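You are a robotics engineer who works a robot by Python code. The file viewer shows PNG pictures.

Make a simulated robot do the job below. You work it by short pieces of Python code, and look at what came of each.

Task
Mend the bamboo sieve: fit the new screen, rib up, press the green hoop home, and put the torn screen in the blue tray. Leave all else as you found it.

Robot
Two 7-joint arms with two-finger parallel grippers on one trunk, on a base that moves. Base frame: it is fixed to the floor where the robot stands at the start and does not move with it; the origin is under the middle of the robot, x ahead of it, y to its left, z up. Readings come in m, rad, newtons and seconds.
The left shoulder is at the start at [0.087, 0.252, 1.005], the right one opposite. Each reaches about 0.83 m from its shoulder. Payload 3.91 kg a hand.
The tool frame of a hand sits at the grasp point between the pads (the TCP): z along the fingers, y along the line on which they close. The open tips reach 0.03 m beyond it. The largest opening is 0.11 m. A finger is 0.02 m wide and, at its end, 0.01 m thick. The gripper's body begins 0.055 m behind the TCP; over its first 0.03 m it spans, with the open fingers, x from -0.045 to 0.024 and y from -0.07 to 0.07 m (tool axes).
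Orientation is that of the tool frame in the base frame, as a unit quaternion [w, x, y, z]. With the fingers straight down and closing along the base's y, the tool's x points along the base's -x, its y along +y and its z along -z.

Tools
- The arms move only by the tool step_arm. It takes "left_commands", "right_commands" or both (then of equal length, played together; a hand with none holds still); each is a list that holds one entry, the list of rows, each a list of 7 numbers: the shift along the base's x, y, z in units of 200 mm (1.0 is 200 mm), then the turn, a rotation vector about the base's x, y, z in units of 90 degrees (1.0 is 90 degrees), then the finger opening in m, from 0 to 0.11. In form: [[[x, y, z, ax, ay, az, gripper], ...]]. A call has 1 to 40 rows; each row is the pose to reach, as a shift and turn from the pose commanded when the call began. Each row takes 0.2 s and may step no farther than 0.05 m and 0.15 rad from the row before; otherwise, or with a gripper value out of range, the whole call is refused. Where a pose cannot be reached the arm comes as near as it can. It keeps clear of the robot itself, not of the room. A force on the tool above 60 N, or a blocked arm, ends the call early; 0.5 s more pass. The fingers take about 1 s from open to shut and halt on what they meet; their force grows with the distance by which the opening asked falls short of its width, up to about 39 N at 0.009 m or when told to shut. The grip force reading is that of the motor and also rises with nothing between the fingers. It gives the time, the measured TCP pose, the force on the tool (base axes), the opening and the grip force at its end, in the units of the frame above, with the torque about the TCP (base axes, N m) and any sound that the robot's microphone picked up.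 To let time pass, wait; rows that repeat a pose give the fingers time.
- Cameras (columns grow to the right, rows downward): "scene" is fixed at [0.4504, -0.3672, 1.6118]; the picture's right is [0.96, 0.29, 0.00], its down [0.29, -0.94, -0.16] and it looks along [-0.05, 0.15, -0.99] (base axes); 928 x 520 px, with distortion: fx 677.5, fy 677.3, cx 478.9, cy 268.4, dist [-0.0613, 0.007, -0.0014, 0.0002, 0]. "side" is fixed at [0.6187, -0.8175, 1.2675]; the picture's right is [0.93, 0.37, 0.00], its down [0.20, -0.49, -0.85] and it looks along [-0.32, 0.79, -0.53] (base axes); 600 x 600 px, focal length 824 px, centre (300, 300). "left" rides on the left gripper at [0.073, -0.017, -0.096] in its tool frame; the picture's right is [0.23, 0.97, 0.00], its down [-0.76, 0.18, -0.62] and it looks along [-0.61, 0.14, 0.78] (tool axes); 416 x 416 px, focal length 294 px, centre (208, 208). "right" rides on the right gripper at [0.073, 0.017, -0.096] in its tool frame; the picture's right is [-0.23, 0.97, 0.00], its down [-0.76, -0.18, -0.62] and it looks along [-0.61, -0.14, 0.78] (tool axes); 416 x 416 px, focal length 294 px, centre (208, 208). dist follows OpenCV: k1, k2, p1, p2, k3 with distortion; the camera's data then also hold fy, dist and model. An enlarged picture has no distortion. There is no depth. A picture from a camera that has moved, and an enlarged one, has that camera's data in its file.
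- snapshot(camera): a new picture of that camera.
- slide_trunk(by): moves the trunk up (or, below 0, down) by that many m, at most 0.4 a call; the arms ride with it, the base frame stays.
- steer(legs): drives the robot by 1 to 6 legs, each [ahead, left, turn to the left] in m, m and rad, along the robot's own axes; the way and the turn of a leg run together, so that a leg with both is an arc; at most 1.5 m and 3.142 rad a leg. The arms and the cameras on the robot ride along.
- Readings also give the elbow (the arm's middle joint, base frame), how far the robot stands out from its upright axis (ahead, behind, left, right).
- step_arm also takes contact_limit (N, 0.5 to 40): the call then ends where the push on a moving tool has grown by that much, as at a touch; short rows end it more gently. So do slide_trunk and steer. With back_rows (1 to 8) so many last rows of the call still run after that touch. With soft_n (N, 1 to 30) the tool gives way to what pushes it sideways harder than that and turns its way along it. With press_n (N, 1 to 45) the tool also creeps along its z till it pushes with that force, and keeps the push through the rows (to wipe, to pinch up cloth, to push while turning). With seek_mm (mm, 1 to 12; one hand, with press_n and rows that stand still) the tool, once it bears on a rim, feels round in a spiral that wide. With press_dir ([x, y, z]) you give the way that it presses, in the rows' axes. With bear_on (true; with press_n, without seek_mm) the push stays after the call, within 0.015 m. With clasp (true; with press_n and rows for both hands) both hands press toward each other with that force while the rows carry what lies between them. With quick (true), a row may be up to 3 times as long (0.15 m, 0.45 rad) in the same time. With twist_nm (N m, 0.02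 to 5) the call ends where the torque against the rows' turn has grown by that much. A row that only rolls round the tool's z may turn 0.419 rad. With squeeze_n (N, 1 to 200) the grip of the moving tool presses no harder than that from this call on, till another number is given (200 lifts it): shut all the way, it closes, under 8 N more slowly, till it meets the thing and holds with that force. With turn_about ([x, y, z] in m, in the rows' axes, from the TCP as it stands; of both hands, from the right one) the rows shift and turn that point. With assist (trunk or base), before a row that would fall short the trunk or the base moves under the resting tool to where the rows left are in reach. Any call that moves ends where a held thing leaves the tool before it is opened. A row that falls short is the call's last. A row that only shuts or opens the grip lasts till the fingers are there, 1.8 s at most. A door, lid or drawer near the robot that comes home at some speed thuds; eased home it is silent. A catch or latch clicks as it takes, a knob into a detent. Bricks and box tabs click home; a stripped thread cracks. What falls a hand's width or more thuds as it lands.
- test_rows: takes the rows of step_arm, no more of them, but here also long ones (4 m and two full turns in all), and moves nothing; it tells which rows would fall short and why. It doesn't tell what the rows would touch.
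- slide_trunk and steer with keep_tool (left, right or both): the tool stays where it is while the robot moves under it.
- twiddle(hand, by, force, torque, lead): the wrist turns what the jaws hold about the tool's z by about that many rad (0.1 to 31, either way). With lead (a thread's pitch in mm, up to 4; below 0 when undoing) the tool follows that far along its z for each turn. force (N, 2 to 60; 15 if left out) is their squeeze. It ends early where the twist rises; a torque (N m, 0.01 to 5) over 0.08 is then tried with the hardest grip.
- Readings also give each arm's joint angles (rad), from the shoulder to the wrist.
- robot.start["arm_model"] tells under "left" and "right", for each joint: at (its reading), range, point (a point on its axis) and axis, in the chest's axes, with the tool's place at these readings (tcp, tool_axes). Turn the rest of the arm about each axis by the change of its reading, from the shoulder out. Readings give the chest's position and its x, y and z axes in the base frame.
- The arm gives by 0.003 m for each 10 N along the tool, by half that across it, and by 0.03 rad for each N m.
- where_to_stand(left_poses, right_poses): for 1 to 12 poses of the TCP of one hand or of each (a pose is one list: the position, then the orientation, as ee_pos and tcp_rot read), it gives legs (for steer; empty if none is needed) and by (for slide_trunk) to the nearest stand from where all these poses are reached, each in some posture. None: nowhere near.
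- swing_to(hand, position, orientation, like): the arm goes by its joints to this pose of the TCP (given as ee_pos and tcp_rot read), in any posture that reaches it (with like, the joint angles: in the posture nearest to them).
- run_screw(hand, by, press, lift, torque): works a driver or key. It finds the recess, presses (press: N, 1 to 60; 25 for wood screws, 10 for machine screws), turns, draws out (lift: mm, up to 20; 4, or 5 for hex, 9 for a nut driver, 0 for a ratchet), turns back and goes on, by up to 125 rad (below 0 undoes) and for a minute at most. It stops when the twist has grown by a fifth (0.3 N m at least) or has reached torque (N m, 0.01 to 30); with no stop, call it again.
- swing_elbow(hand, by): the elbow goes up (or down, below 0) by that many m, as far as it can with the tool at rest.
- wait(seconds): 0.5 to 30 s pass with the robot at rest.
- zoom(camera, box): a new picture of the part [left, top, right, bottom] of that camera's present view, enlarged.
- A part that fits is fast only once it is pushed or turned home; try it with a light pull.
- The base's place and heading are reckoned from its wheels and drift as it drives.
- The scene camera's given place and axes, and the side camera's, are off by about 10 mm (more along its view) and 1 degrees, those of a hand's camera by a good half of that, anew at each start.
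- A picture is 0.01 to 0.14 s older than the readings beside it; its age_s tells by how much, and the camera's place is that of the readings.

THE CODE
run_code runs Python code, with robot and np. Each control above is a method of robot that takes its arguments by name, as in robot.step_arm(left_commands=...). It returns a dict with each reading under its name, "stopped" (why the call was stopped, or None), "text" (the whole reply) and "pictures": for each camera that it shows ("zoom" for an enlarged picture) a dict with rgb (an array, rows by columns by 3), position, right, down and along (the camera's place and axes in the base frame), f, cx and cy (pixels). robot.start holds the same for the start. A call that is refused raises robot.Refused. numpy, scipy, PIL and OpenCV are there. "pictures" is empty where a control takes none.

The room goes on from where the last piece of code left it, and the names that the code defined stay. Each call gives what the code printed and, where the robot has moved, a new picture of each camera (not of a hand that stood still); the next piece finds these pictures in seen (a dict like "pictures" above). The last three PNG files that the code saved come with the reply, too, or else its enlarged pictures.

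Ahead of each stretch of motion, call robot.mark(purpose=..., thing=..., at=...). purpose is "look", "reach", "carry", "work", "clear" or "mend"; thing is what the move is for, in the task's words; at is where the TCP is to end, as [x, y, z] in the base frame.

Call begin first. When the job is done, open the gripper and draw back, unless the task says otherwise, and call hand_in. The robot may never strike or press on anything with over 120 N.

Request:
begin()

```text
The code runs in /workdir/runs/start0.
t: 0.0
left_ee_pos: [0.4321, -0.0139, 1.0337]
left_tcp_rot: [0.0, -0.001, 1.0, 0.001]
left_ft_force: [0.4, 0.6, 0.0]
left_wrist_torque: [-0.01, -0.01, -0.01]
left_width: 0.1099
left_finger_force: 0.1
left_joint angles: [2.398, 0.112, -1.136, 1.609, -1.323, 2.011, -1.541]
left_elbow: [0.4091, 0.2615, 1.088]
right_ee_pos: [0.3456, -0.4479, 0.9478]
right_tcp_rot: [0.0, 0.001, 1.0, 0.0]
right_ft_force: [0.4, 0.4, -0.6]
right_wrist_torque: [0.0, -0.03, 0.0]
right_width: 0.11
right_finger_force: 0.1
right_joint angles: [0.244, 1.511, 0.876, 2.178, 1.826, -2.011, 0.628]
right_elbow: [0.1072, -0.5868, 1.0]
trunk travel left (down, up): [-0.264, 0.251]
robot x, y, heading: [0.0019, -0.0002, 0.0]
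stands out: [0.495, 0.32, 0.328, 0.653]
chest position: [0.0706, 0.0001, 1.0173]
chest axes: [[0.8142, 0.0, -0.5806], [0.0, 1.0, 0.0], [0.5806, 0.0, 0.8142]]
at 0 s; pictures: scene, right, left, side
```

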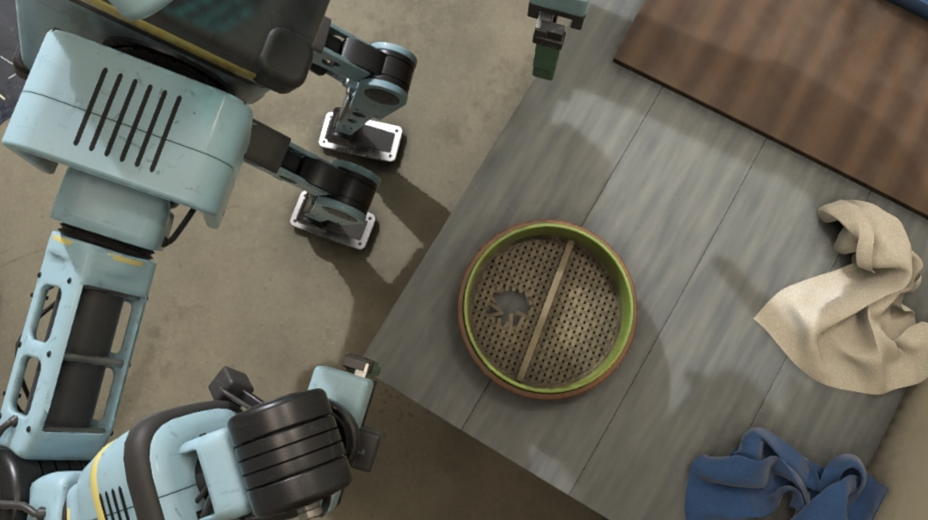

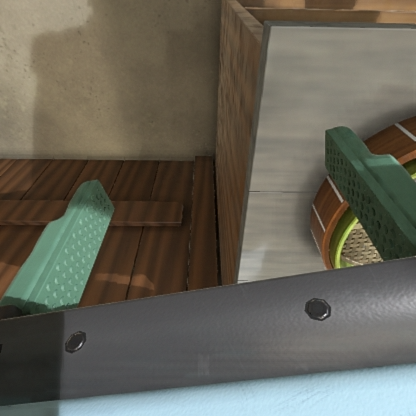

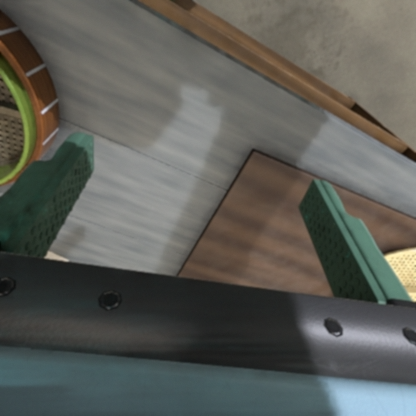

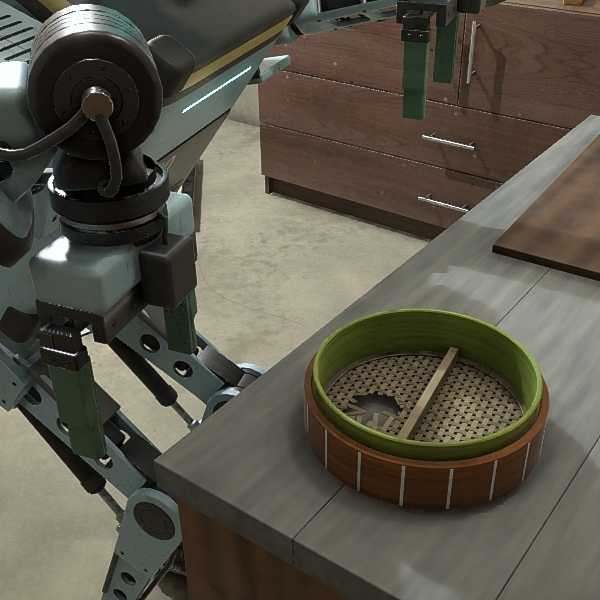

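```python
print(robot.start.keys())
print(robot.start['arm_model'])
for k,v in robot.start['pictures'].items():
    print(k,{a:b for a,b in v.items() if a!='rgb'})
z1=robot.zoom(camera='scene',box=[440,205,660,415])
z2=robot.zoom(camera='side',box=[290,280,570,530])
z3=robot.zoom(camera='scene',box=[600,0,928,240])
```

```text
dict_keys(['stopped', 'text', 't', 'left_ee_pos', 'left_tcp_rot', 'left_ft_force', 'left_wrist_torque', 'left_width', 'left_finger_force', 'left_joint angles', 'left_elbow', 'right_ee_pos', 'right_tcp_rot', 'right_ft_force', 'right_wrist_torque', 'right_width', 'right_finger_force', 'right_joint angles', 'right_elbow', 'trunk travel left (down, up)', 'robot x, y, heading', 'stands out', 'chest position', 'chest axes', 'pictures', 'arm_model'])
{'left': {'at': [2.39791, 0.11083, -1.13551, 1.60884, -1.32313, 2.00992, -1.5406], 'range': [[-1.15192, 2.96706], [-0.40143, 2.56563], [-2.56563, 2.56563], [0.03491, 2.51327], [-2.86234, 2.86234], [-2.00713, 2.00713], [-3.00197, 3.00197]], 'point': [[0.02, 0.182, 0.0], [0.02, 0.252, 0.0], [0.0872, 0.263, 0.073], [0.2367, 0.2618, 0.2542], [0.2303, 0.1751, 0.3091], [0.1743, -0.0139, 0.3783], [0.2062, -0.0139, 0.3335]], 'axis': [[0.0, -1.0, 0.0], [-0.7359, 0.0, 0.6771], [-0.6729, -0.1106, -0.7314], [0.6989, -0.419, -0.5796], [0.2677, 0.9047, -0.3313], [0.8143, -0.0287, 0.5797], [-0.5799, 0.0, 0.8147]], 'slides': [False, False, False, False, False, False, False], 'tcp': [0.2845, -0.0139, 0.2235], 'tool_axes': [[-0.8147, -0.0014, -0.5799], [-0.0012, 1.0, -0.0008], [0.5799, 0.0, -0.8147]]}, 'right': {'at': [0.24382, 1.51111, 0.87668, 2.17817, 1.82509, -2.0101, 0.62867], 'range': [[-1.15192, 2.96706], [-0.40143, 2.56563], [-2.56563, 2.56563], [0.03491, 2.51327], [-2.86234, 2.86234], [-2.00713, 2.00713], [-3.00197,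 3.00197]], 'point': [[0.02, -0.182, 0.0], [0.02, -0.252, 0.0], [0.0214, -0.3517, -0.0058], [0.0379, -0.5856, 0.0077], [0.08, -0.5587, 0.0975], [0.153, -0.4475, 0.2586], [0.1849, -0.4475, 0.2138]], 'axis': [[0.0, -1.0, 0.0], [-0.9704, 0.0, -0.2415], [0.0144, -0.9982, -0.058], [-0.9001, -0.0382, 0.4341], [0.3494, 0.532, 0.7713], [0.4784, -0.8091, 0.3413], [0.5806, -0.0002, -0.8142]], 'slides': [False, False, False, False, False, False, False], 'tcp': [0.2633, -0.4476, 0.1039], 'tool_axes': [[-0.8142, 0.0003, -0.5806], [0.0004, 1.0, 0.0], [0.5806, -0.0002, -0.8142]]}}
scene {'position': array([ 0.4504, -0.3672,  1.6118]), 'right': array([0.9565, 0.2917, 0.    ]), 'down': array([ 0.2882, -0.9449, -0.1552]), 'along': array([-0.0453,  0.1485, -0.9879]), 'f': 677.5, 'cx': 478.9, 'cy': 268.4, 'fy': 677.3, 'dist': array([-0.0613,  0.007 , -0.0014,  0.0002,  0.    ]), 'model': 'radial', 'age_s': 0.101}
right {'position': array([ 0.2731, -0.4321,  1.0431]), 'right': array([2.275e-01, 9.738e-01, 2.000e-04]), 'down': array([ 0.7627, -0.1784,  0.6217]), 'along': array([ 0.6054, -0.1414, -0.7833]), 'f': 294.5, 'cx': 208.0, 'cy': 208.0, 'age_s': 0.023}
left {'position': array([ 0.3608, -0.0313,  1.1291]), 'right': array([-2.289e-01,  9.734e-01,  1.000e-04]), 'down': array([0.7615, 0.179 , 0.6229]), 'along': array([ 0.6064,  0.1427, -0.7822]), 'f': 294.5, 'cx': 208.0, 'cy': 208.0, 'age_s': 0.017}
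side {'position': array([ 0.6187, -0.8175,  1.2675]), 'right': array([0.928 , 0.3726, 0.    ]), 'down': array([ 0.1969, -0.4904, -0.849 ]), 'along': array([-0.3163,  0.7878, -0.5285]), 'f': 824.2, 'cx': 300.0, 'cy': 300.0, 'age_s': 0.045}
at 0 s; pictures: 002_zoom.png, 003_zoom.png, 004_zoom.png
```

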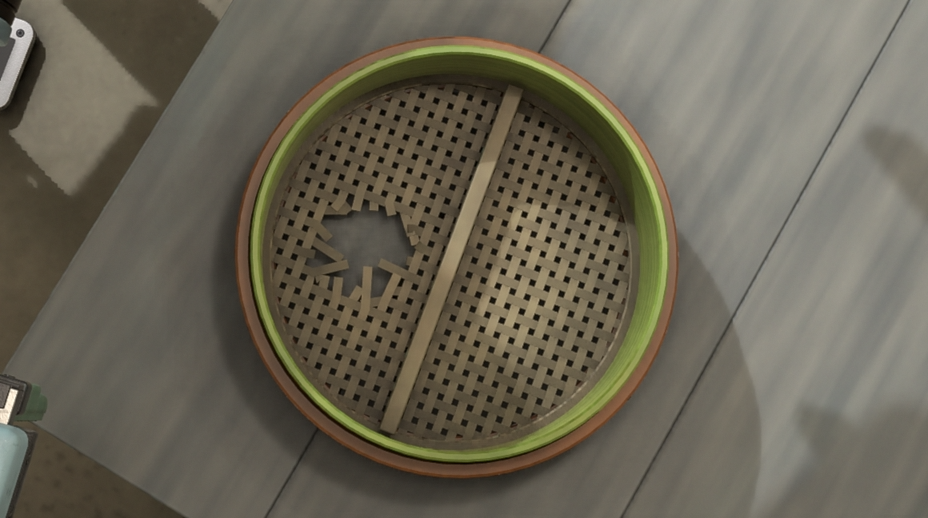

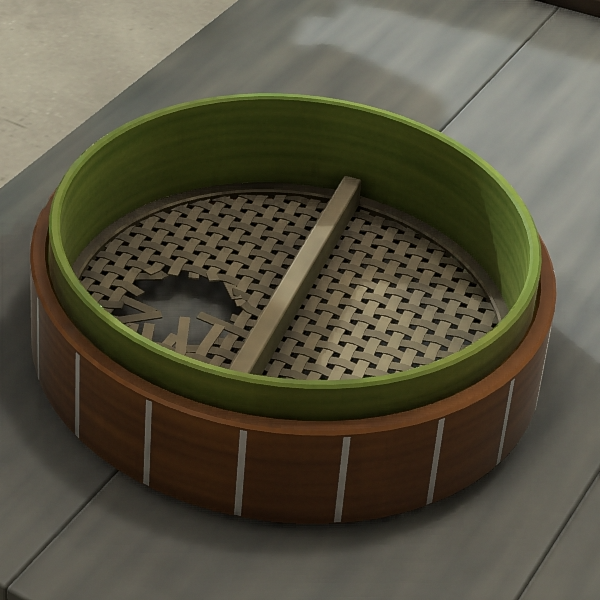

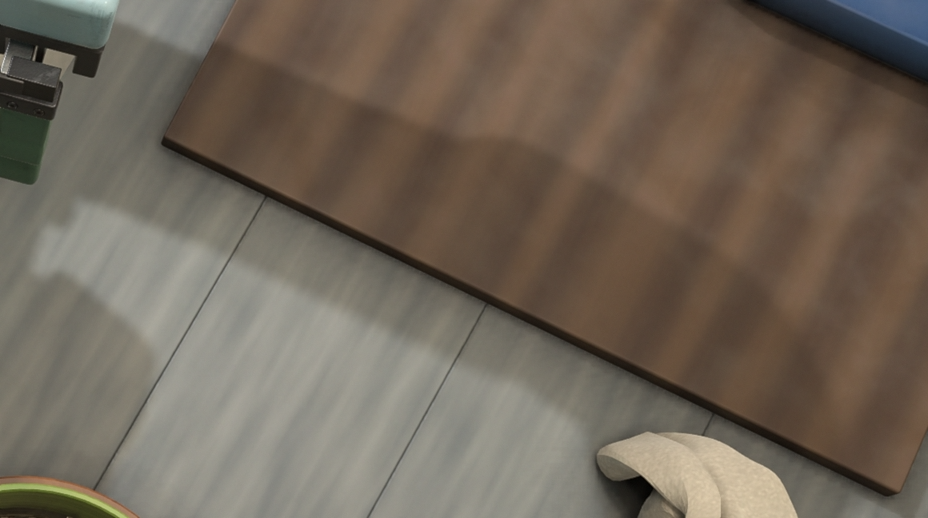

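```python
import cv2
from PIL import Image
from scipy.spatial.transform import Rotation as Rot
from scipy.optimize import least_squares
def ray(p,u,v):
    if 'dist' in p and p['dist'] is not None and np.any(np.array(p['dist'])!=0):
        K=np.array([[p['f'],0,p['cx']],[0,p.get('fy',p['f']),p['cy']],[0,0,1.]])
        x,y=cv2.undistortPoints(np.array([[[u,v]]],float),K,np.array(p['dist'],float))[0,0]
    else:
        x=(u-p['cx'])/p['f'];y=(v-p['cy'])/p.get('fy',p['f'])
    d=np.array(p['along'])+x*np.array(p['right'])+y*np.array(p['down'])
    return np.array(p['position']),d/np.linalg.norm(d)
def onz(p,u,v,z):
    o,d=ray(p,u,v);return o+d*(z-o[2])/d[2]
def proj(p,X):
    X=np.atleast_2d(X)-np.array(p['position'])
    z=X@np.array(p['along']);x=X@np.array(p['right'])/z;y=X@np.array(p['down'])/z
    if 'dist' in p and p['dist'] is not None:
        k1,k2,p1,p2,k3=p['dist'];r2=x*x+y*y;k=1+k1*r2+k2*r2**2+k3*r2**3
        x,y=x*k+2*p1*x*y+p2*(r2+2*x*x),y*k+p1*(r2+2*y*y)+2*p2*x*y
    return np.c_[p['f']*x+p['cx'],p.get('fy',p['f'])*y+p['cy']]
def tri(*obs):
    A=np.zeros((3,3));b=np.zeros(3);rs=[]
    for p,u,v in obs:
        o,d=ray(p,u,v);M=np.eye(3)-np.outer(d,d);A+=M;b+=M@o;rs.append((o,M))
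    X=np.linalg.solve(A,b)
    return X.round(4),[round(float(np.linalg.norm(M@(X-o))),4) for o,M in rs]
P0=robot.start['pictures']
S,D,L,R=P0['scene'],P0['side'],P0['left'],P0['right']
Z1,Z2,Z3=[z['pictures']['zoom'] for z in (z1,z2,z3)]
print({a:b for a,b in Z1.items() if a!='rgb'})
print('table corner',tri((S,359,368),(D,156,461)))
print('seam at the front',tri((S,461,430),(D,294,540),(R,248,191)))
print('board corner',tri((Z3,162,139),(D,492,246),(L,253,150)))
print('rib far',tri((Z1,515,88),(Z2,352,178)))
print('tablecorner R',tri((R,269,25),(D,156,461)))
for k in ('left','right'):
    Image.fromarray(P0[k]['rgb']).resize((1040,1040),Image.LANCZOS).save(k+'.png')
```

```text
{'position': array([ 0.4504, -0.3672,  1.6118]), 'right': array([0.9565, 0.2917, 0.    ]), 'down': array([ 0.2882, -0.9449, -0.1552]), 'along': array([-0.0453,  0.1485, -0.9879]), 'f': 1660.4, 'cx': 288.1, 'cy': 155.7, 'age_s': 0.101}
table corner (array([ 0.3176, -0.3989,  0.8019]), [0.0061, 0.0061])
seam at the front (array([ 0.4528, -0.432 ,  0.7975]), [0.005, 0.006, 0.0018])
board corner (array([0.5052, 0.0587, 0.8116]), [0.0072, 0.0044, 0.0032])
rib far (array([ 0.5139, -0.184 ,  0.8244]), [0.0046, 0.0046])
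tablecorner R (array([ 0.3147, -0.392 ,  0.7917]), [0.0045, 0.0045])
at 0 s; pictures: left.png, right.png
```

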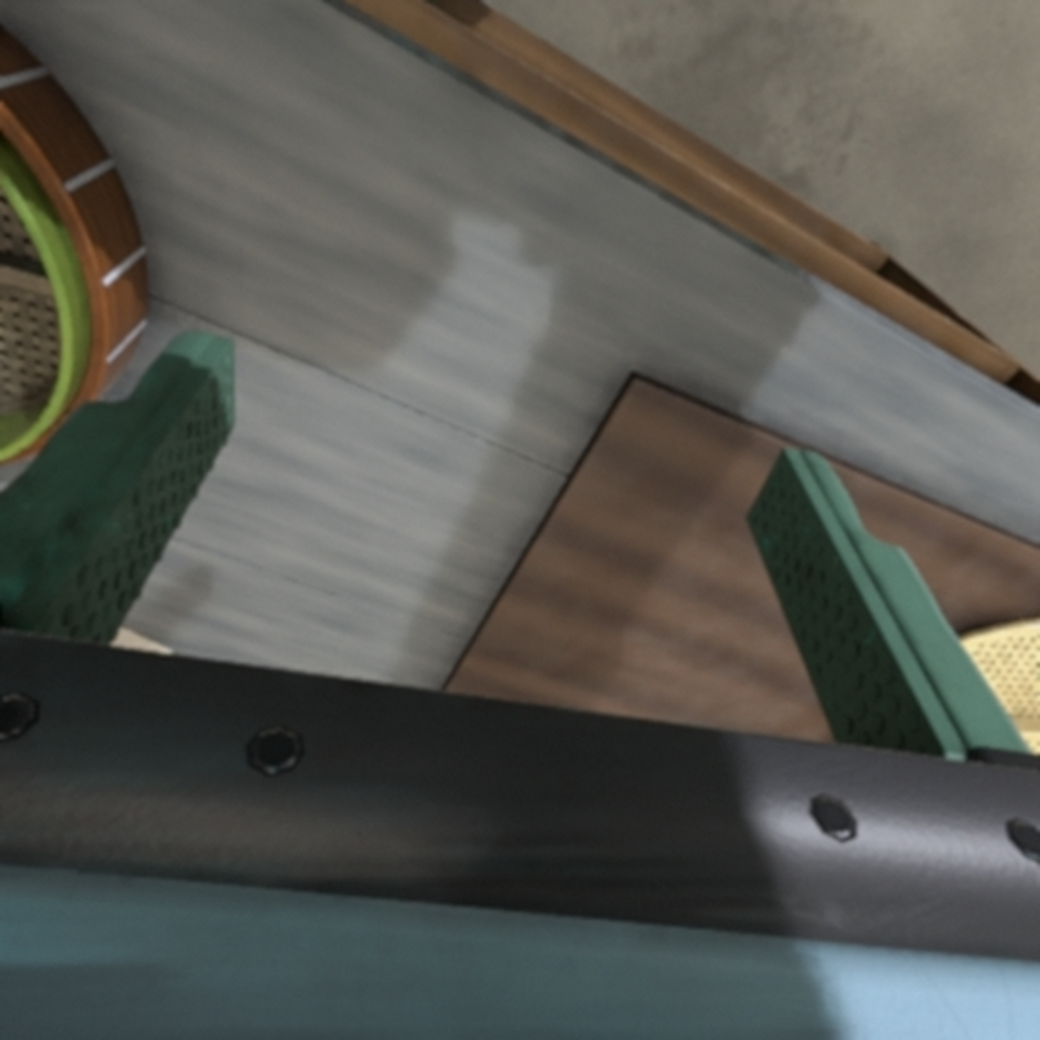

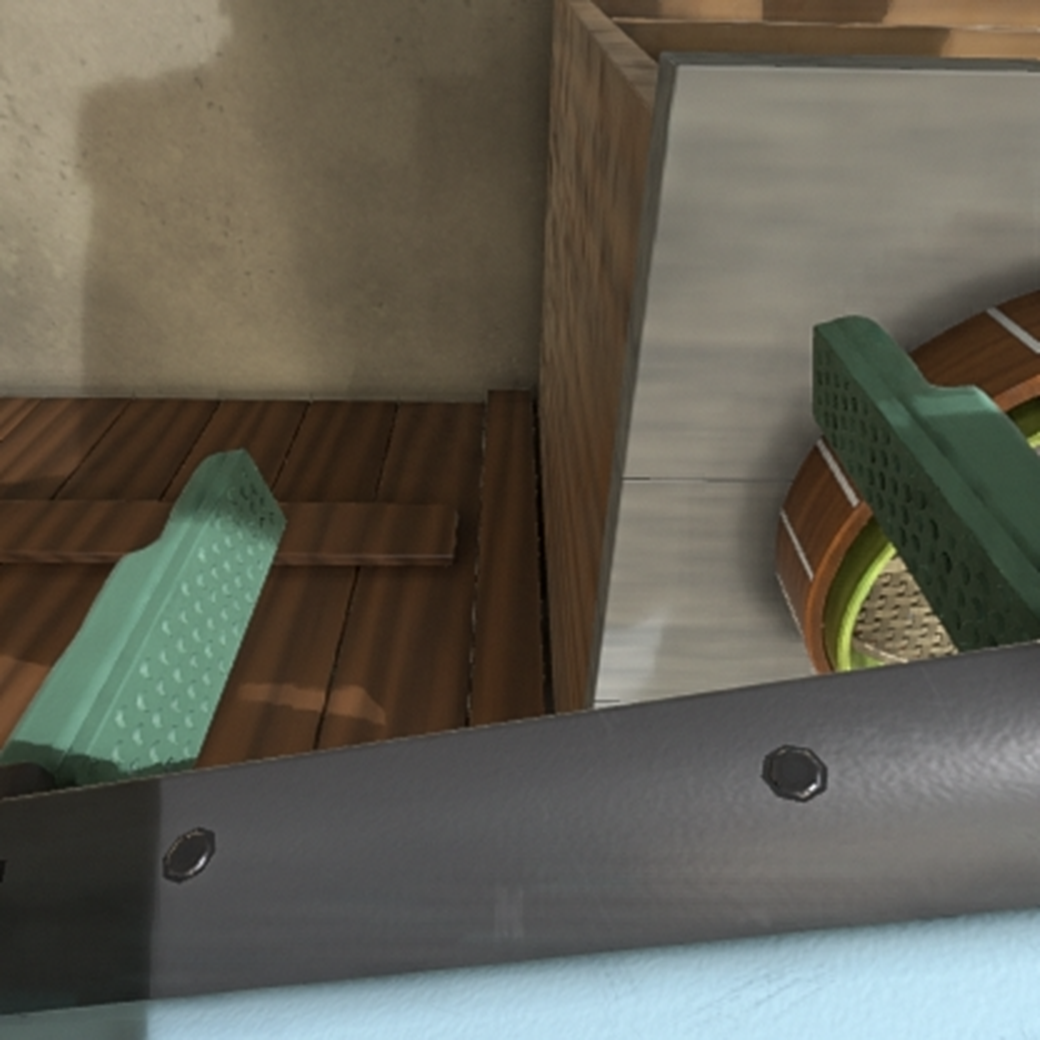

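```python
za=robot.zoom(camera='side',box=[298,340,398,440])
zb=robot.zoom(camera='side',box=[460,340,560,440])
zc=robot.zoom(camera='right',box=[300,170,416,286])
for n,(u,v) in dict(corner=(359,368),edge2=(535,80),board=(613,60),board2=(925,217),tray1=(883,0),tray2=(928,18),cloth=(755,318),cloth2=(820,208),blue=(690,460),sieve=(549,308),front=(610,519)).items():
    print(n,onz(S,u,v,0.798).round(3))
for n,(u,v) in dict(scr=(384,255),scr2=(415,248),rib=(412,297),board=(253,150),board2=(415,217),edge=(415,161),edge2=(132,0)).items():
    print(n,onz(L,u,v,0.81).round(3))
```

```text
corner [ 0.311 -0.402  0.798]
edge2 [0.411 0.009 0.798]
board [0.499 0.065 0.798]
board2 [ 0.933 -0.018  0.798]
tray1 [0.825 0.26  0.798]
tray2 [0.889 0.254 0.798]
cloth [ 0.752 -0.206  0.798]
cloth2 [ 0.8   -0.047  0.798]
blue [ 0.717 -0.391  0.798]
sieve [ 0.508 -0.266  0.798]
front [ 0.645 -0.483  0.798]
scr [0.637 0.321 0.81 ]
scr2 [0.612 0.358 0.81 ]
rib [0.725 0.437 0.81 ]
board [0.509 0.059 0.81 ]
board2 [0.557 0.317 0.81 ]
edge [0.478 0.258 0.81 ]
edge2 [ 0.394 -0.093  0.81 ]
at 0 s; pictures: 005_zoom.png, 006_zoom.png, 007_zoom.png
```

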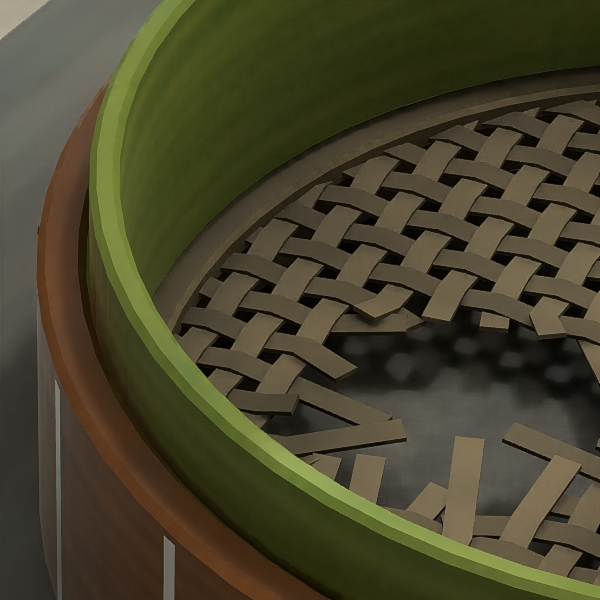

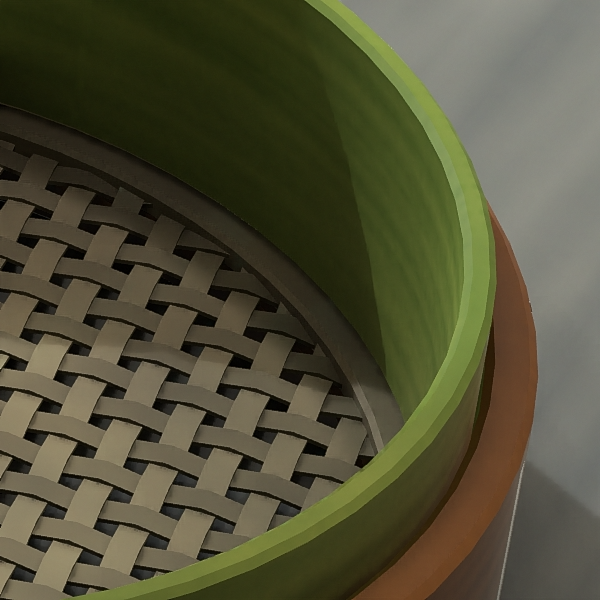

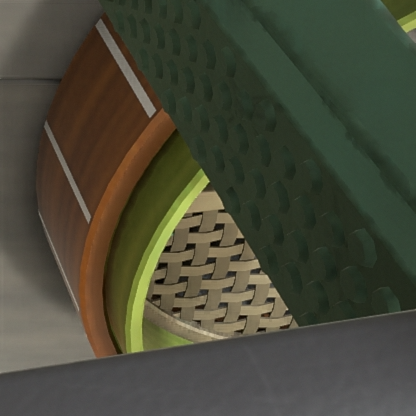

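```python
ZA,ZB,ZC=[z['pictures']['zoom'] for z in (za,zb,zc)]
zd=robot.zoom(camera='left',box=[0,10,180,190]);ZD=zd['pictures']['zoom']
def crop(p,box,s,name,pts=None,grid=None):
    im=Image.fromarray(p['rgb']).crop(box);im=im.resize((im.width*s,im.height*s),Image.BICUBIC);a=np.array(im).copy()
    if pts is not None:
        for u,v in pts:
            cv2.circle(a,(int(round((u+.5-box[0])*s)),int(round((v+.5-box[1])*s))),1,(255,0,255),-1)
    Image.fromarray(a).save(name)
crop(Z1,(220,20,700,500),2,'a.png')
crop(Z2,(0,70,600,550),2,'b.png')
crop(ZD,(0,0,208,416),3,'c.png')
```

```text
at 0 s; pictures: a.png, b.png, c.png
```

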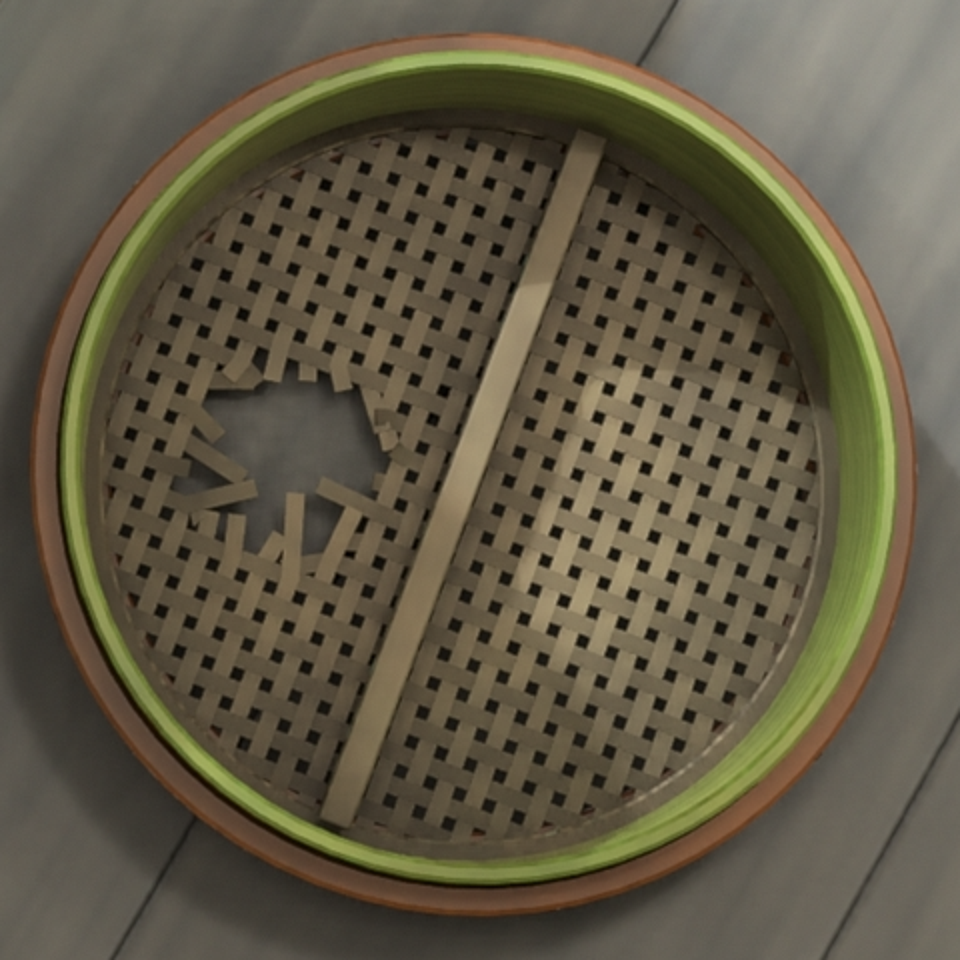

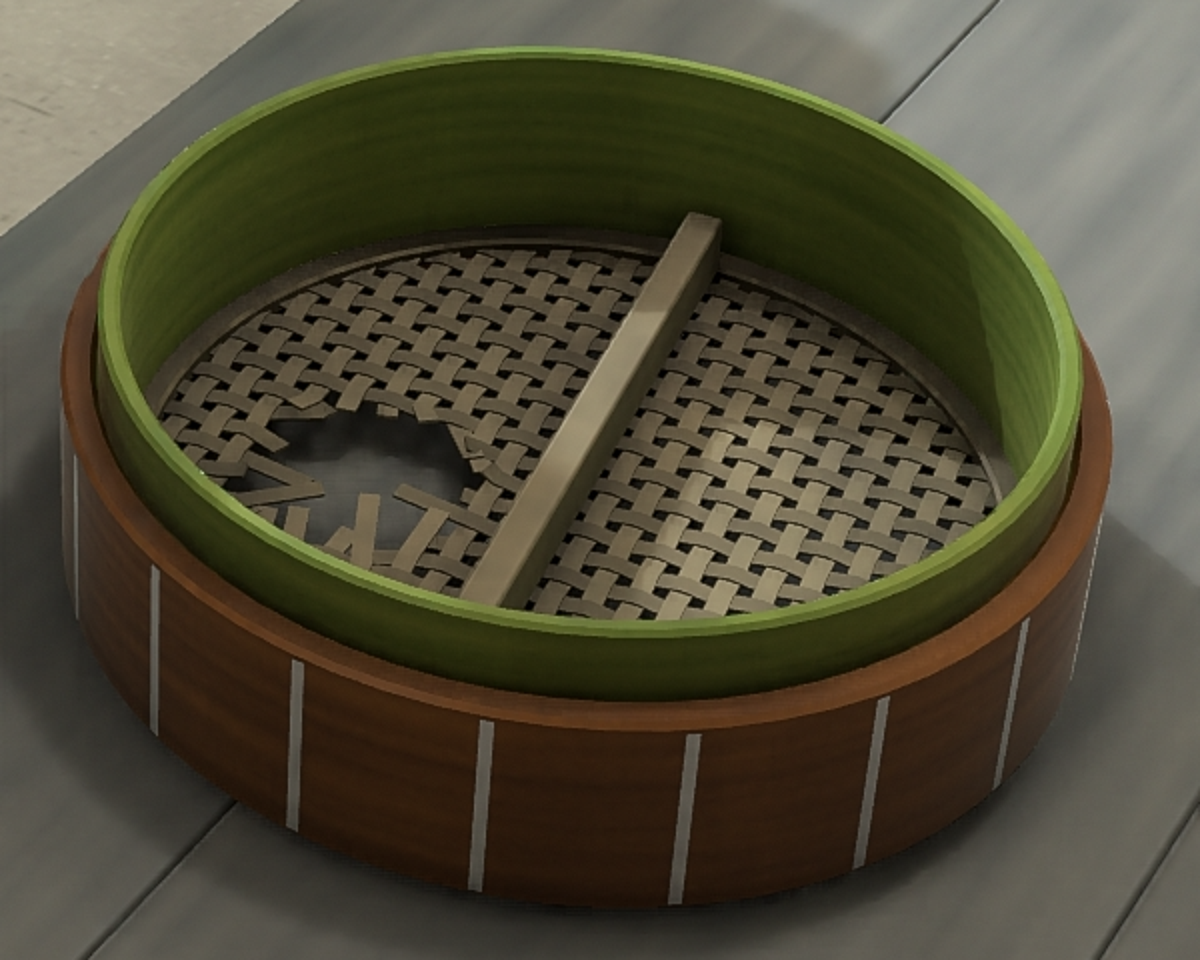

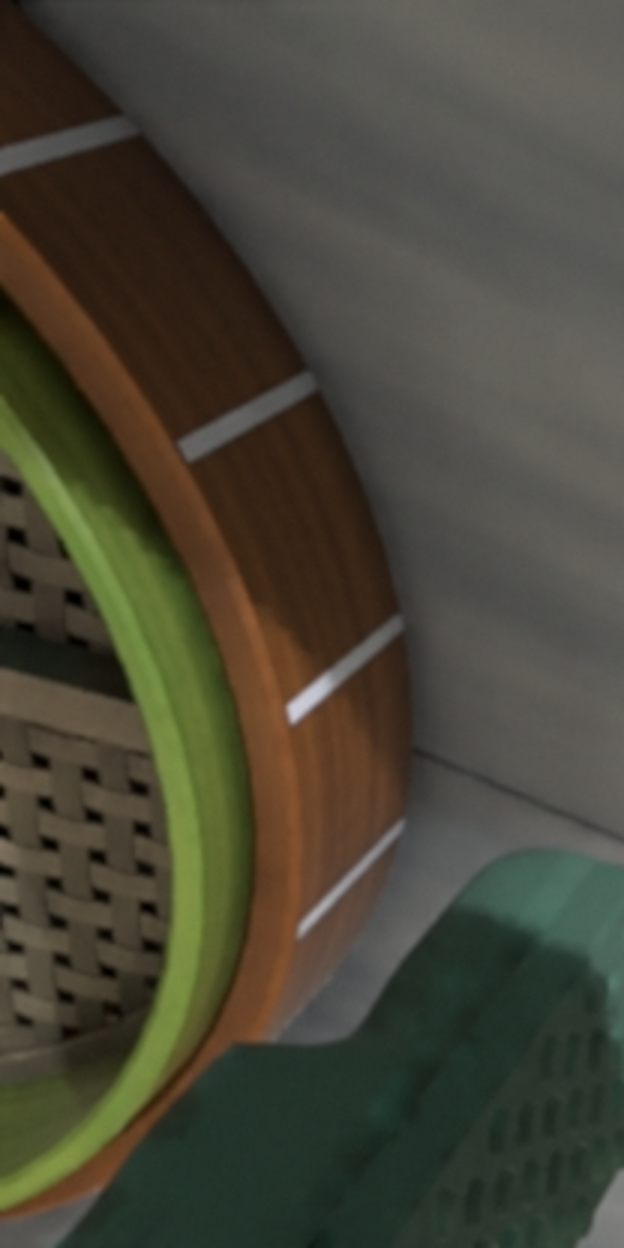

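```python
ze=robot.zoom(camera='left',box=[346,236,416,306]);ZE=ze['pictures']['zoom']
def hsv(p): return cv2.cvtColor(cv2.GaussianBlur(p['rgb'],(3,3),0),cv2.COLOR_RGB2HSV).astype(int)
def gmask(p):
    h=hsv(p);return ((h[...,0]>27)&(h[...,0]<50)&(h[...,1]>85)).astype(np.uint8)
def outer(m):
    c,_=cv2.findContours(m,cv2.RETR_EXTERNAL,cv2.CHAIN_APPROX_NONE);return max(c,key=cv2.contourArea)[:,0,:].astype(float)
def adj(p,c):
    q=dict(p);Rm=Rot.from_rotvec(c[3:]).as_matrix();q['position']=np.array(p['position'])+c[:3]
    for k in('right','down','along'):q[k]=Rm@np.array(p[k])
    return q
def rays(p,uv):
    uv=np.atleast_2d(np.array(uv,float))
    if p.get('dist') is not None:
        K=np.array([[p['f'],0,p['cx']],[0,p.get('fy',p['f']),p['cy']],[0,0,1.]])
        xy=cv2.undistortPoints(uv[:,None,:],K,np.array(p['dist'],float))[:,0]
    else: xy=(uv-[p['cx'],p['cy']])/p['f']
    d=np.array(p['along'])+xy[:,:1]*np.array(p['right'])+xy[:,1:]*np.array(p['down'])
    return np.array(p['position']),d
def onzs(p,uv,z):
    o,d=rays(p,uv);return o+d*((z-o[2])/d[:,2:])
A=lambda l:np.array(l)/2+[219.5,19.5]
B=lambda l:np.array(l)/2+[-.5,69.5]
C=lambda l:np.array(l)/3-.5
g1=outer(gmask(Z1))[::40]
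g2=outer(gmask(Z2));g2=g2[g2[:,1]<225][::30]
circ={ # name:[(cam,pic,pts)]
 'hoop_o':[(0,Z1,g1),(1,Z2,g2)],
 'hoop_i':[(1,Z2,B([(160,422),(250,511),(460,598),(620,618),(800,603),(920,560),(1000,502)])),(0,Z1,A([(480,69),(745,174),(840,302),(877,460),(305,108),(168,220),(490,866)])),(2,ZD,C([(60,542),(130,690),(165,810),(171,900),(140,1040),(60,1143)])),(3,ZC,np.array([(207,183),(175,230),(153,280),(143,330)]))],
 'frame_t':[(1,Z2,B([(155,566),(298,661),(487,721),(694,734),(883,697),(1026,619),(75,456)])),(2,ZD,C([(183,452),(289,715),(299,932)])),(3,ZC,np.array([(153,115),(89,219),(78,308)])),(0,Z1,A([(480,33),(916,465),(638,66),(790,170),(160,160)]))],
 'frame_b':[(1,Z2,B([(154,734),(292,829),(475,890),(675,904),(859,867),(998,787)])),(2,ZD,C([(135,125),(315,380),(402,622),(404,825)])),(3,ZC,np.array([(99,22),(46,125),(39,213)]))]}
pts={'corner':[(0,S,(359,368)),(1,D,(156,461)),(3,R,(270.5,25.5))],
 'seam':[(0,S,(461,430)),(1,D,(294,540)),(3,R,(249,191))],
 'board':[(0,Z3,(162,138)),(1,D,(492,246)),(2,L,(253,150))],
 'seamb':[(0,Z3,(265,197)),(1,D,(549,269)),(2,L,(226,189.5))],
 'ribfar':[(0,Z1,A((592,134))),(1,Z2,B((705,215)))],
 'straw':[(0,Z1,A((295,494))),(1,Z2,B((370,494)))],
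 'straw2':[(0,Z1,A((319,485))),(1,Z2,B((397,489)))]}
def unpack(x):
    return x[:24].reshape(4,6),x[24:26],x[26:34].reshape(4,2),x[34:].reshape(-1,3)
def res(x):
    cam,c,rz,X=unpack(x);r=[]
    sig=np.array([[.008]*3+[.012]*3]*2+[[.004]*3+[.007]*3]*2)
    r+=list((cam/sig).ravel())
    for i,(n,o) in enumerate(circ.items()):
        for k,p,uv in o:
            w=onzs(adj(p,cam[k]),uv,rz[i,1]);r+=list((np.linalg.norm(w[:,:2]-c,axis=1)-rz[i,0])/0.0007)
    for i,(n,o) in enumerate(pts.items()):
        for k,p,uv in o:
            r+=list((proj(adj(p,cam[k]),X[i])[0]-uv)/1.5)
    r+=[(rz[0,1]+0.0007-rz[1,1])/.0005,(rz[2,0]-rz[3,0])/.0003,(X[0,2]-rz[3,1])/.001,(X[1,2]-rz[3,1])/.001,(X[3,2]-rz[3,1])/.001]
    return np.array(r)
x0=np.r_[np.zeros(24),.505,-.27,.098,.86,.094,.86,.105,.845,.105,.797,np.concatenate([tri(*[(p,*uv) for k,p,uv in o])[0] for o in pts.values()])]
sol=least_squares(res,x0,loss='soft_l1');cam,c,rz,X=unpack(sol.x)
np.set_printoptions(suppress=True,precision=4)
print(cam,c,dict(zip(circ,rz)),dict(zip(pts,X)),np.sqrt(np.mean(res(sol.x)**2)),sep='\n')
print(np.sqrt(np.diag(np.linalg.inv(sol.jac.T@sol.jac)))[24:34])
zr=X[4,2]
print('rib',onzs(adj(Z1,cam[0]),A([(578,129),(606,138),(322,819),(351,827)]),zr))
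for z in (0.808,0.812,0.816,0.82):print(z,np.linalg.norm(onzs(adj(Z2,cam[1]),B([(250,295),(400,238),(560,227),(800,278),(940,370)]),z)[:,:2]-c,axis=1))
```

```text
[[ 0.0044  0.0094 -0.0058 -0.0077  0.0021 -0.0084]
 [ 0.0003 -0.0028  0.0047 -0.0068  0.0106 -0.0007]
 [-0.0075 -0.0005  0.0018  0.0026  0.0019 -0.0063]
 [ 0.0032 -0.0004 -0.0015 -0.0033 -0.0005  0.0033]]
[ 0.5061 -0.2701]
{'hoop_o': array([0.0943, 0.8566]), 'hoop_i': array([0.0901, 0.8571]), 'frame_t': array([0.1022, 0.8416]), 'frame_b': array([0.1021, 0.8002])}
{'corner': array([ 0.3142, -0.3967,  0.8001]), 'seam': array([ 0.452 , -0.4319,  0.7997]), 'board': array([0.5041, 0.0602, 0.8068]), 'seamb': array([0.5733, 0.0447, 0.7999]), 'ribfar': array([ 0.5133, -0.183 ,  0.8232]), 'straw': array([ 0.4692, -0.285 ,  0.8108]), 'straw2': array([ 0.474 , -0.2814,  0.8107])}
0.40614953204077214
[0.0046 0.0032 0.0009 0.0043 0.0009 0.0042 0.001  0.0043 0.0011 0.0046]
rib [[ 0.5098 -0.1827  0.8232]
 [ 0.5168 -0.1829  0.8232]
 [ 0.496  -0.3571  0.8232]
 [ 0.5029 -0.3569  0.8232]]
0.808 [0.0931 0.0952 0.0959 0.0967 0.0943]
0.812 [0.0893 0.0901 0.0902 0.0917 0.0907]
0.816 [0.0857 0.085  0.0846 0.0867 0.0873]
0.82 [0.0823 0.08   0.0789 0.0818 0.084 ]
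at 0 s; pictures: 009_zoom.png
```

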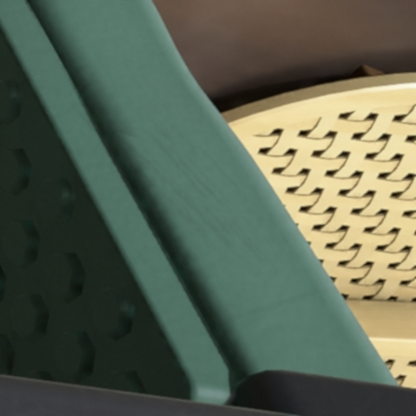

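```python
CAM=cam.copy()
def ori(yaw,tilt=0,side=0):
    # yaw 0: start orientation (camera toward the robot, closing along y); tilt>0 : fingertips lean away from the camera side
    R0=Rot.from_matrix(np.diag([-1.,1,-1]))
    return Rot.from_euler('z',yaw,degrees=True)*Rot.from_euler('y',-tilt,degrees=True)*Rot.from_euler('x',side,degrees=True)*R0
def q(r): x,y,z,w=r.as_quat();return [float(w),float(x),float(y),float(z)]
def fromq(v): return Rot.from_quat([v[1],v[2],v[3],v[0]])
def pose(p,r): return [float(a) for a in p]+q(r)
print('knee',tri((S,352,190),(D,155,515)),tri((S,390,70),(D,240,375)))
for name,lp in dict(rib=[pose([.506,-.26,.843],ori(-94.6))],rib2=[pose([.506,-.26,.843],ori(85.4))],new=[pose([.68,.41,.86],ori(-94.6))],tray=[pose([.89,.35,.86],ori(-94.6))],
    all=[pose([.506,-.26,.843],ori(-94.6)),pose([.68,.41,.86],ori(-94.6)),pose([.89,.35,.86],ori(-60)),pose([.89,.35,.92],ori(-60))]).items():
    print(name,robot.where_to_stand(left_poses=lp,right_poses=[pose([.506,-.362,.875],ori(0))])['text'])
```

```text
knee (array([ 0.1167, -0.1111,  0.3787]), [0.0057, 0.0057]) (array([0.1496, 0.0936, 0.496 ]), [0.0031, 0.0031])
rib legs: [[0.075, -0.15, 0.0]]
by: 0.0
rib2 legs: [[0.075, -0.15, 0.0]]
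by: 0.0
new legs: [[0.075, 0.0, 0.0], [0.0, 0.0, -0.262]]
by: 0.0
tray legs: [[0.15, 0.15, 0.0], [0.0, 0.0, -0.524]]
by: 0.0
all legs: None
by: None
at 0 s; pictures: scene, side
```

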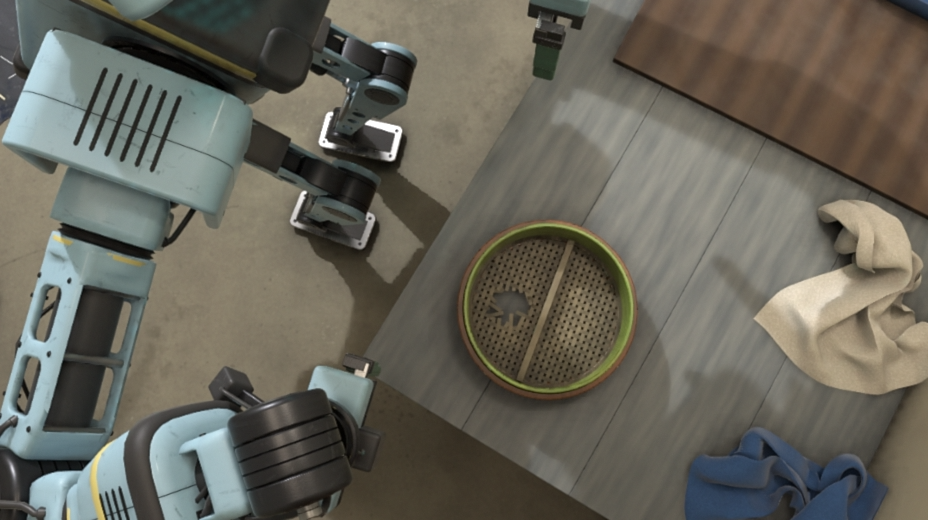

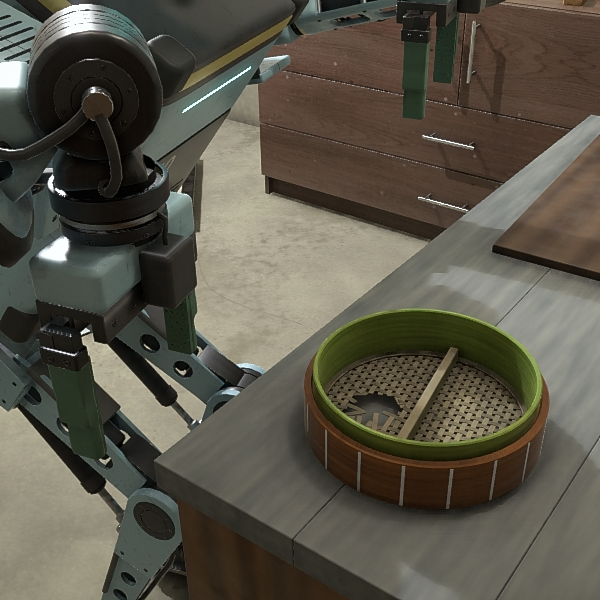

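```python
AM=robot.start['arm_model']
def rodr(a,t):
    K=np.array([[0,-a[2],a[1]],[a[2],0,-a[0]],[-a[1],a[0],0]]);return np.eye(3)+np.sin(t)*K+(1-np.cos(t))*K@K
def fk(h,j,full=False):
    m=AM[h];Rm=np.eye(3);t=np.zeros(3);P=[]
    for i in range(7):
        p=np.array(m['point'][i]);a=np.array(m['axis'][i]);a/=np.linalg.norm(a)
        P.append(Rm@p+t)
        Ri=rodr(a,j[i]-m['at'][i]);t=Rm@(p-Ri@p)+t;Rm=Rm@Ri
    o=(Rm@np.array(m['tcp'])+t,Rm@np.array(m['tool_axes']).T)
    return o+(P,) if full else o
CP=np.array(robot.start['chest position']);CA=np.array(robot.start['chest axes']).T
def chest(b):
    Rz=rodr([0,0,1],b[2]);return Rz@CP+[b[0],b[1],b[3] if len(b)>3 else 0],Rz@CA
for h in('left','right'):
    p,Rm,P=fk(h,AM[h]['at'],True);print(CA@p+CP,'\n',CA@Rm,'\n',np.array(P)@CA.T+CP)
for e in (0.035,0.2,0.4,0.6,0.8):
    j=list(AM['left']['at']);j[3]=e;P=fk('left',j,True)[2];print(e,np.linalg.norm(P[5]-P[1]))
def ik(h,p,r,b=(0,0,0),j0=None,m=0.03):
    cp,ca=chest(b);pt=ca.T@(np.array(p)-cp);Rt=ca.T@r.as_matrix();rg=np.array(AM[h]['range']);lo,hi=rg[:,0]+m,rg[:,1]-m
    j0=np.clip(AM[h]['at'] if j0 is None else j0,lo+1e-3,hi-1e-3)
    def f(j):
        a,Rm=fk(h,j);return np.r_[(a-pt)*10,Rot.from_matrix(Rm@Rt.T).as_rotvec()*3,(j-j0)*0.01]
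    s=least_squares(f,j0,bounds=(lo,hi),max_nfev=60);e=f(s.x)
    return s.x,np.linalg.norm(e[:3])/10,np.linalg.norm(e[3:6])/3
for b in [(0,0,0),(.1,-.03,-.24),(.14,-.03,-.24)]:
    print(b)
    for n,p,r in [('rib',[.506,-.26,.843],ori(-94.6)),('ribT',[.506,-.26,.843],ori(-94.6,15)),('ribT2',[.506,-.26,.843],ori(85.4,-25)),('new',[.68,.41,.86],ori(-94.6)),('new2',[.68,.41,.86],ori(85.4)),('tray',[.89,.35,.86],ori(0)),('trayT',[.89,.35,.86],ori(0,15))]:
        j,e,er=ik('left',p,r,b);print(n,j.round(2),round(e,3),round(er,3))
```

```text
[ 0.432  -0.0138  1.0341] 
 [[-1.     -0.0014 -0.0009]
 [-0.0014  1.      0.    ]
 [ 0.0009  0.     -1.    ]] 
 [[ 0.0869  0.1821  1.0057]
 [ 0.0869  0.2521  1.0057]
 [ 0.184   0.2631  1.0261]
 [ 0.4109  0.2619  1.0868]
 [ 0.4376  0.1752  1.1353]
 [ 0.4322 -0.0138  1.2241]
 [ 0.4321 -0.0138  1.1691]]
[ 0.3453 -0.4475  0.949 ] 
 [[-1.      0.0003  0.    ]
 [ 0.0003  1.     -0.0002]
 [ 0.     -0.0002 -1.    ]] 
 [[ 0.0869 -0.1819  1.0057]
 [ 0.0869 -0.2519  1.0057]
 [ 0.0847 -0.3516  1.0002]
 [ 0.1059 -0.5855  1.0016]
 [ 0.1923 -0.5586  1.0502]
 [ 0.3453 -0.4474  1.139 ]
 [ 0.3453 -0.4474  1.084 ]]
0.035 0.6410339098575905
0.2 0.6428763204335763
0.4 0.6392569151515852
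0.6 0.6292605394786287
0.8 0.6129875748265498
(0, 0, 0)
rib [ 2.32 -0.37 -1.66  1.23 -1.58  1.39 -2.97] 0.076 0.288
ribT [ 2.34 -0.29 -1.71  1.31 -1.57  1.12 -2.97] 0.058 0.256
ribT2 [ 2.21 -0.37 -1.57  0.88 -1.38  1.18 -0.44] 0.001 0.002
new [ 2.73  0.71 -2.54  1.89 -2.11  0.82 -2.97] 0.143 0.726
new2 [ 2.2   0.63 -1.39  0.77 -1.7   1.7  -1.51] 0.0 0.0
tray [ 2.25  0.28 -1.65  0.37 -1.57  1.36 -2.97] 0.122 0.267
trayT [ 2.24  0.29 -1.67  0.38 -1.57  1.16 -2.97] 0.089 0.19
(0.1, -0.03, -0.24)
rib [ 2.21 -0.13 -1.51  1.44 -1.57  1.63 -2.97] 0.004 0.015
ribT [ 2.11  0.01 -1.42  1.62 -1.7   1.47 -2.96] 0.0 0.0
ribT2 [ 1.81  0.03 -1.15  1.73 -1.97  1.57  0.12] 0.0 0.0
new [ 2.9   1.16 -2.54  2.3  -1.96  1.39 -2.97] 0.184 0.633
new2 [ 2.12  1.46 -1.36  1.61 -1.57  1.71 -1.27] 0.0 0.0
tray [ 2.28  0.78 -1.63  0.66 -1.57  1.58 -2.97] 0.03 0.079
trayT [ 2.29  0.87 -1.65  0.79 -1.57  1.35 -2.97] 0.003 0.009
(0.14, -0.03, -0.24)
rib [ 2.16 -0.16 -1.46  1.52 -1.61  1.69 -2.88] 0.0 0.0
ribT [ 2.11 -0.01 -1.44  1.72 -1.71  1.47 -2.83] 0.0 0.0
ribT2 [ 1.77 -0.01 -1.15  1.83 -2.02  1.63  0.22] 0.0 0.0
new [ 2.94  1.2  -2.54  2.41 -1.91  1.48 -2.97] 0.184 0.585
new2 [ 2.14  1.57 -1.39  1.77 -1.54  1.7  -1.22] 0.0 0.0
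tray [ 2.28  0.85 -1.59  0.77 -1.57  1.63 -2.97] 0.008 0.023
trayT [ 2.14  1.02 -1.35  1.09 -1.75  1.46 -2.85] 0.0 0.0
at 0 s; pictures: none, as the robot has not moved
```

```python
from scipy.spatial.transform import Slerp
ST=dict(robot.start)
def upd(r):
    ST.update({k:v for k,v in r.items() if k!='pictures'});return r
def cur(h): return np.array(ST[h+'_ee_pos']),fromq(ST[h+'_tcp_rot'])
CMD={h:[*cur(h),0.11] for h in('left','right')}
def sync(h): CMD[h][0],CMD[h][1]=cur(h)
def show(r=None):
    r=r or ST
    print('t',r.get('t'),'stopped',r.get('stopped'))
    for h in('left','right'):
        print(' ',h,r[h+'_ee_pos'],'rot err',(fromq(r[h+'_tcp_rot'])*CMD[h][1].inv()).as_rotvec().round(3),'F',r[h+'_ft_force'],'T',r[h+'_wrist_torque'],'w',r[h+'_width'],r[h+'_finger_force'],'j',np.round(r[h+'_joint angles'],2))
    for l in r.get('text','').split('\n'):
        if not l.startswith(('left_','right_','t:','chest','stands','trunk')) or 'mean' in l: print('  |',l)
def dense(h,wps,blend=0.04):
    p0,r0,g0=CMD[h];Pp=[np.array(p0,float)];Rr=[r0];G=[g0]
    for w in wps:
        Pp.append(Pp[-1] if w[0] is None else np.array(w[0],float));Rr.append(Rr[-1] if len(w)<2 or w[1] is None else w[1]);G.append(G[-1] if len(w)<3 or w[2] is None else w[2])
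    seg=[max(np.linalg.norm(Pp[i+1]-Pp[i]),(Rr[i+1]*Rr[i].inv()).magnitude()/3,1e-4) for i in range(len(wps))]
    s=np.r_[0,np.cumsum(seg)];Pp=np.array(Pp);sl=Slerp(s,Rot.concatenate(Rr))
    lin=lambda u:np.array([np.interp(u,s,Pp[:,k]) for k in range(3)])
    def f(u):
        u=min(max(u,0),1)*s[-1];p=lin(u)
        for i in range(1,len(s)-1):
            b=min(blend,seg[i-1]*.45,seg[i]*.45)
            if b>0 and abs(u-s[i])<b:
                t=(u-s[i]+b)/(2*b);p=(1-t)**2*lin(s[i]-b)+2*t*(1-t)*Pp[i]+t*t*lin(s[i]+b)
        return p,sl(min(u,s[-1])),float(np.interp(u,s,G))
    return f,s[-1]
def ease(n):
    v=np.minimum(1,np.minimum(np.arange(n)+.8,n-np.arange(n)-.4)/2.5);return np.cumsum(v)/v.sum()
def plan(left=None,right=None,step=0.04,n=None,blend=0.04,hold=0):
    fs={h:dense(h,w,blend) for h,w in(('left',left),('right',right)) if w}
    Ln=max(l for f,l in fs.values())
    if n is None:
        n=1
        while np.diff(np.r_[0,ease(n)]).max()*Ln>step:n+=1
    kw={};end={}
    for h,(f,l) in fs.items():
        rows=[]
        for u in list(ease(n))+[1]*hold:
            p,r,g=f(u);rows.append([*map(float,(p-CMD[h][0])/.2),*map(float,(r*CMD[h][1].inv()).as_rotvec()/(np.pi/2)),min(max(g,0),.11)])
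        kw[h+'_commands']=[rows];end[h]=list(f(1))
    return kw,end
def test(**a):
    kw,_=plan(**a);t=robot.test_rows(**kw)['text'];print(len(list(kw.values())[0][0]),'rows:',t);return t
def go(left=None,right=None,step=0.04,n=None,blend=0.04,hold=0,quiet=False,**o):
    kw,end=plan(left,right,step,n,blend,hold);r=upd(robot.step_arm(**kw,**o))
    for h in end:
        CMD[h]=end[h]
        if r['stopped'] or 'press_n' in o or 'soft_n' in o: CMD[h][0]=cur(h)[0]
    if not quiet: show(r)
    return r
w=[([.53,.09,1.10],ori(32,20),0.11)]
test(left=w)
print(ik('left',*w[0][:2]))
```

```text
8 rows: every row is in reach
(array([ 2.6887,  0.3046, -1.4073,  1.4798, -1.4667,  1.9771, -1.4212]), np.float64(9.142793796338317e-07), np.float64(5.52367881989953e-06))
at 0 s; pictures: scene, side
```

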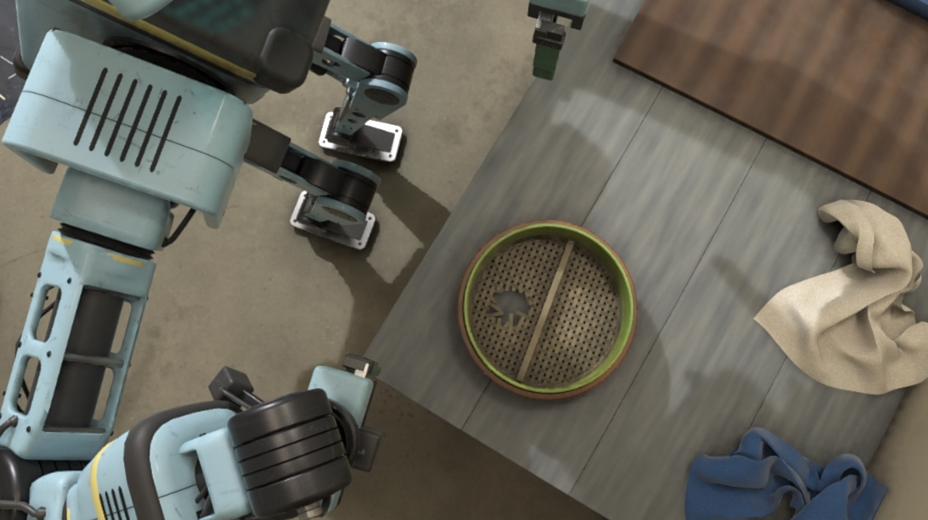

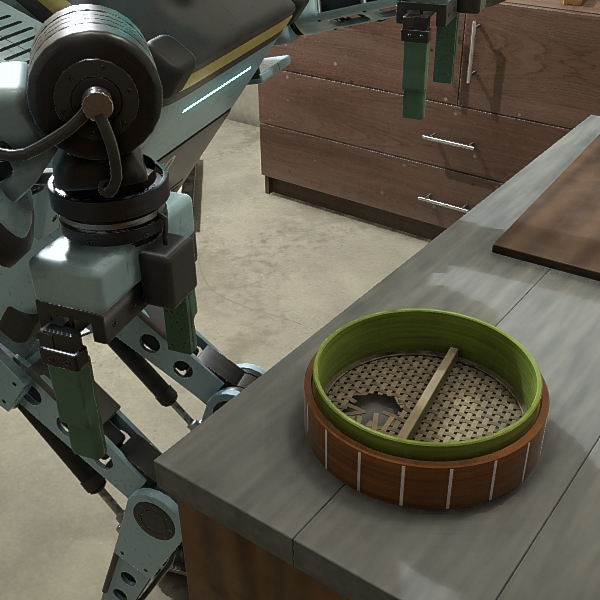

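```python
robot.mark(purpose='look',thing='blue tray and new screen',at=w[0][0])
r=go(left=w)
L1=robot.snapshot(camera='left')['pictures']['left']
crop(L1,(0,0,416,320),3,'a.png')
```

```text
t 2.1 stopped None
  left [0.5299, 0.0904, 1.0998] rot err [-0.005  0.    -0.004] F [-0.8, 0.1, 0.1] T [0.0, 0.0, -0.02] w 0.1099 0.0 j [ 2.75  0.31 -1.48  1.48 -1.4   1.92 -1.43]
  right [0.3456, -0.4479, 0.9478] rot err [0. 0. 0.] F [0.3, 0.5, 0.2] T [0.02, 0.05, 0.01] w 0.11 0.0 j [ 0.25  1.51  0.88  2.18  1.83 -2.01  0.63]
  | left joints allow a turn about the tool's z of: [1.571, -4.363]
  | robot x, y, heading: [0.0019, -0.0002, 0.0]
at 2 s; pictures: scene, left, side, a.png
```

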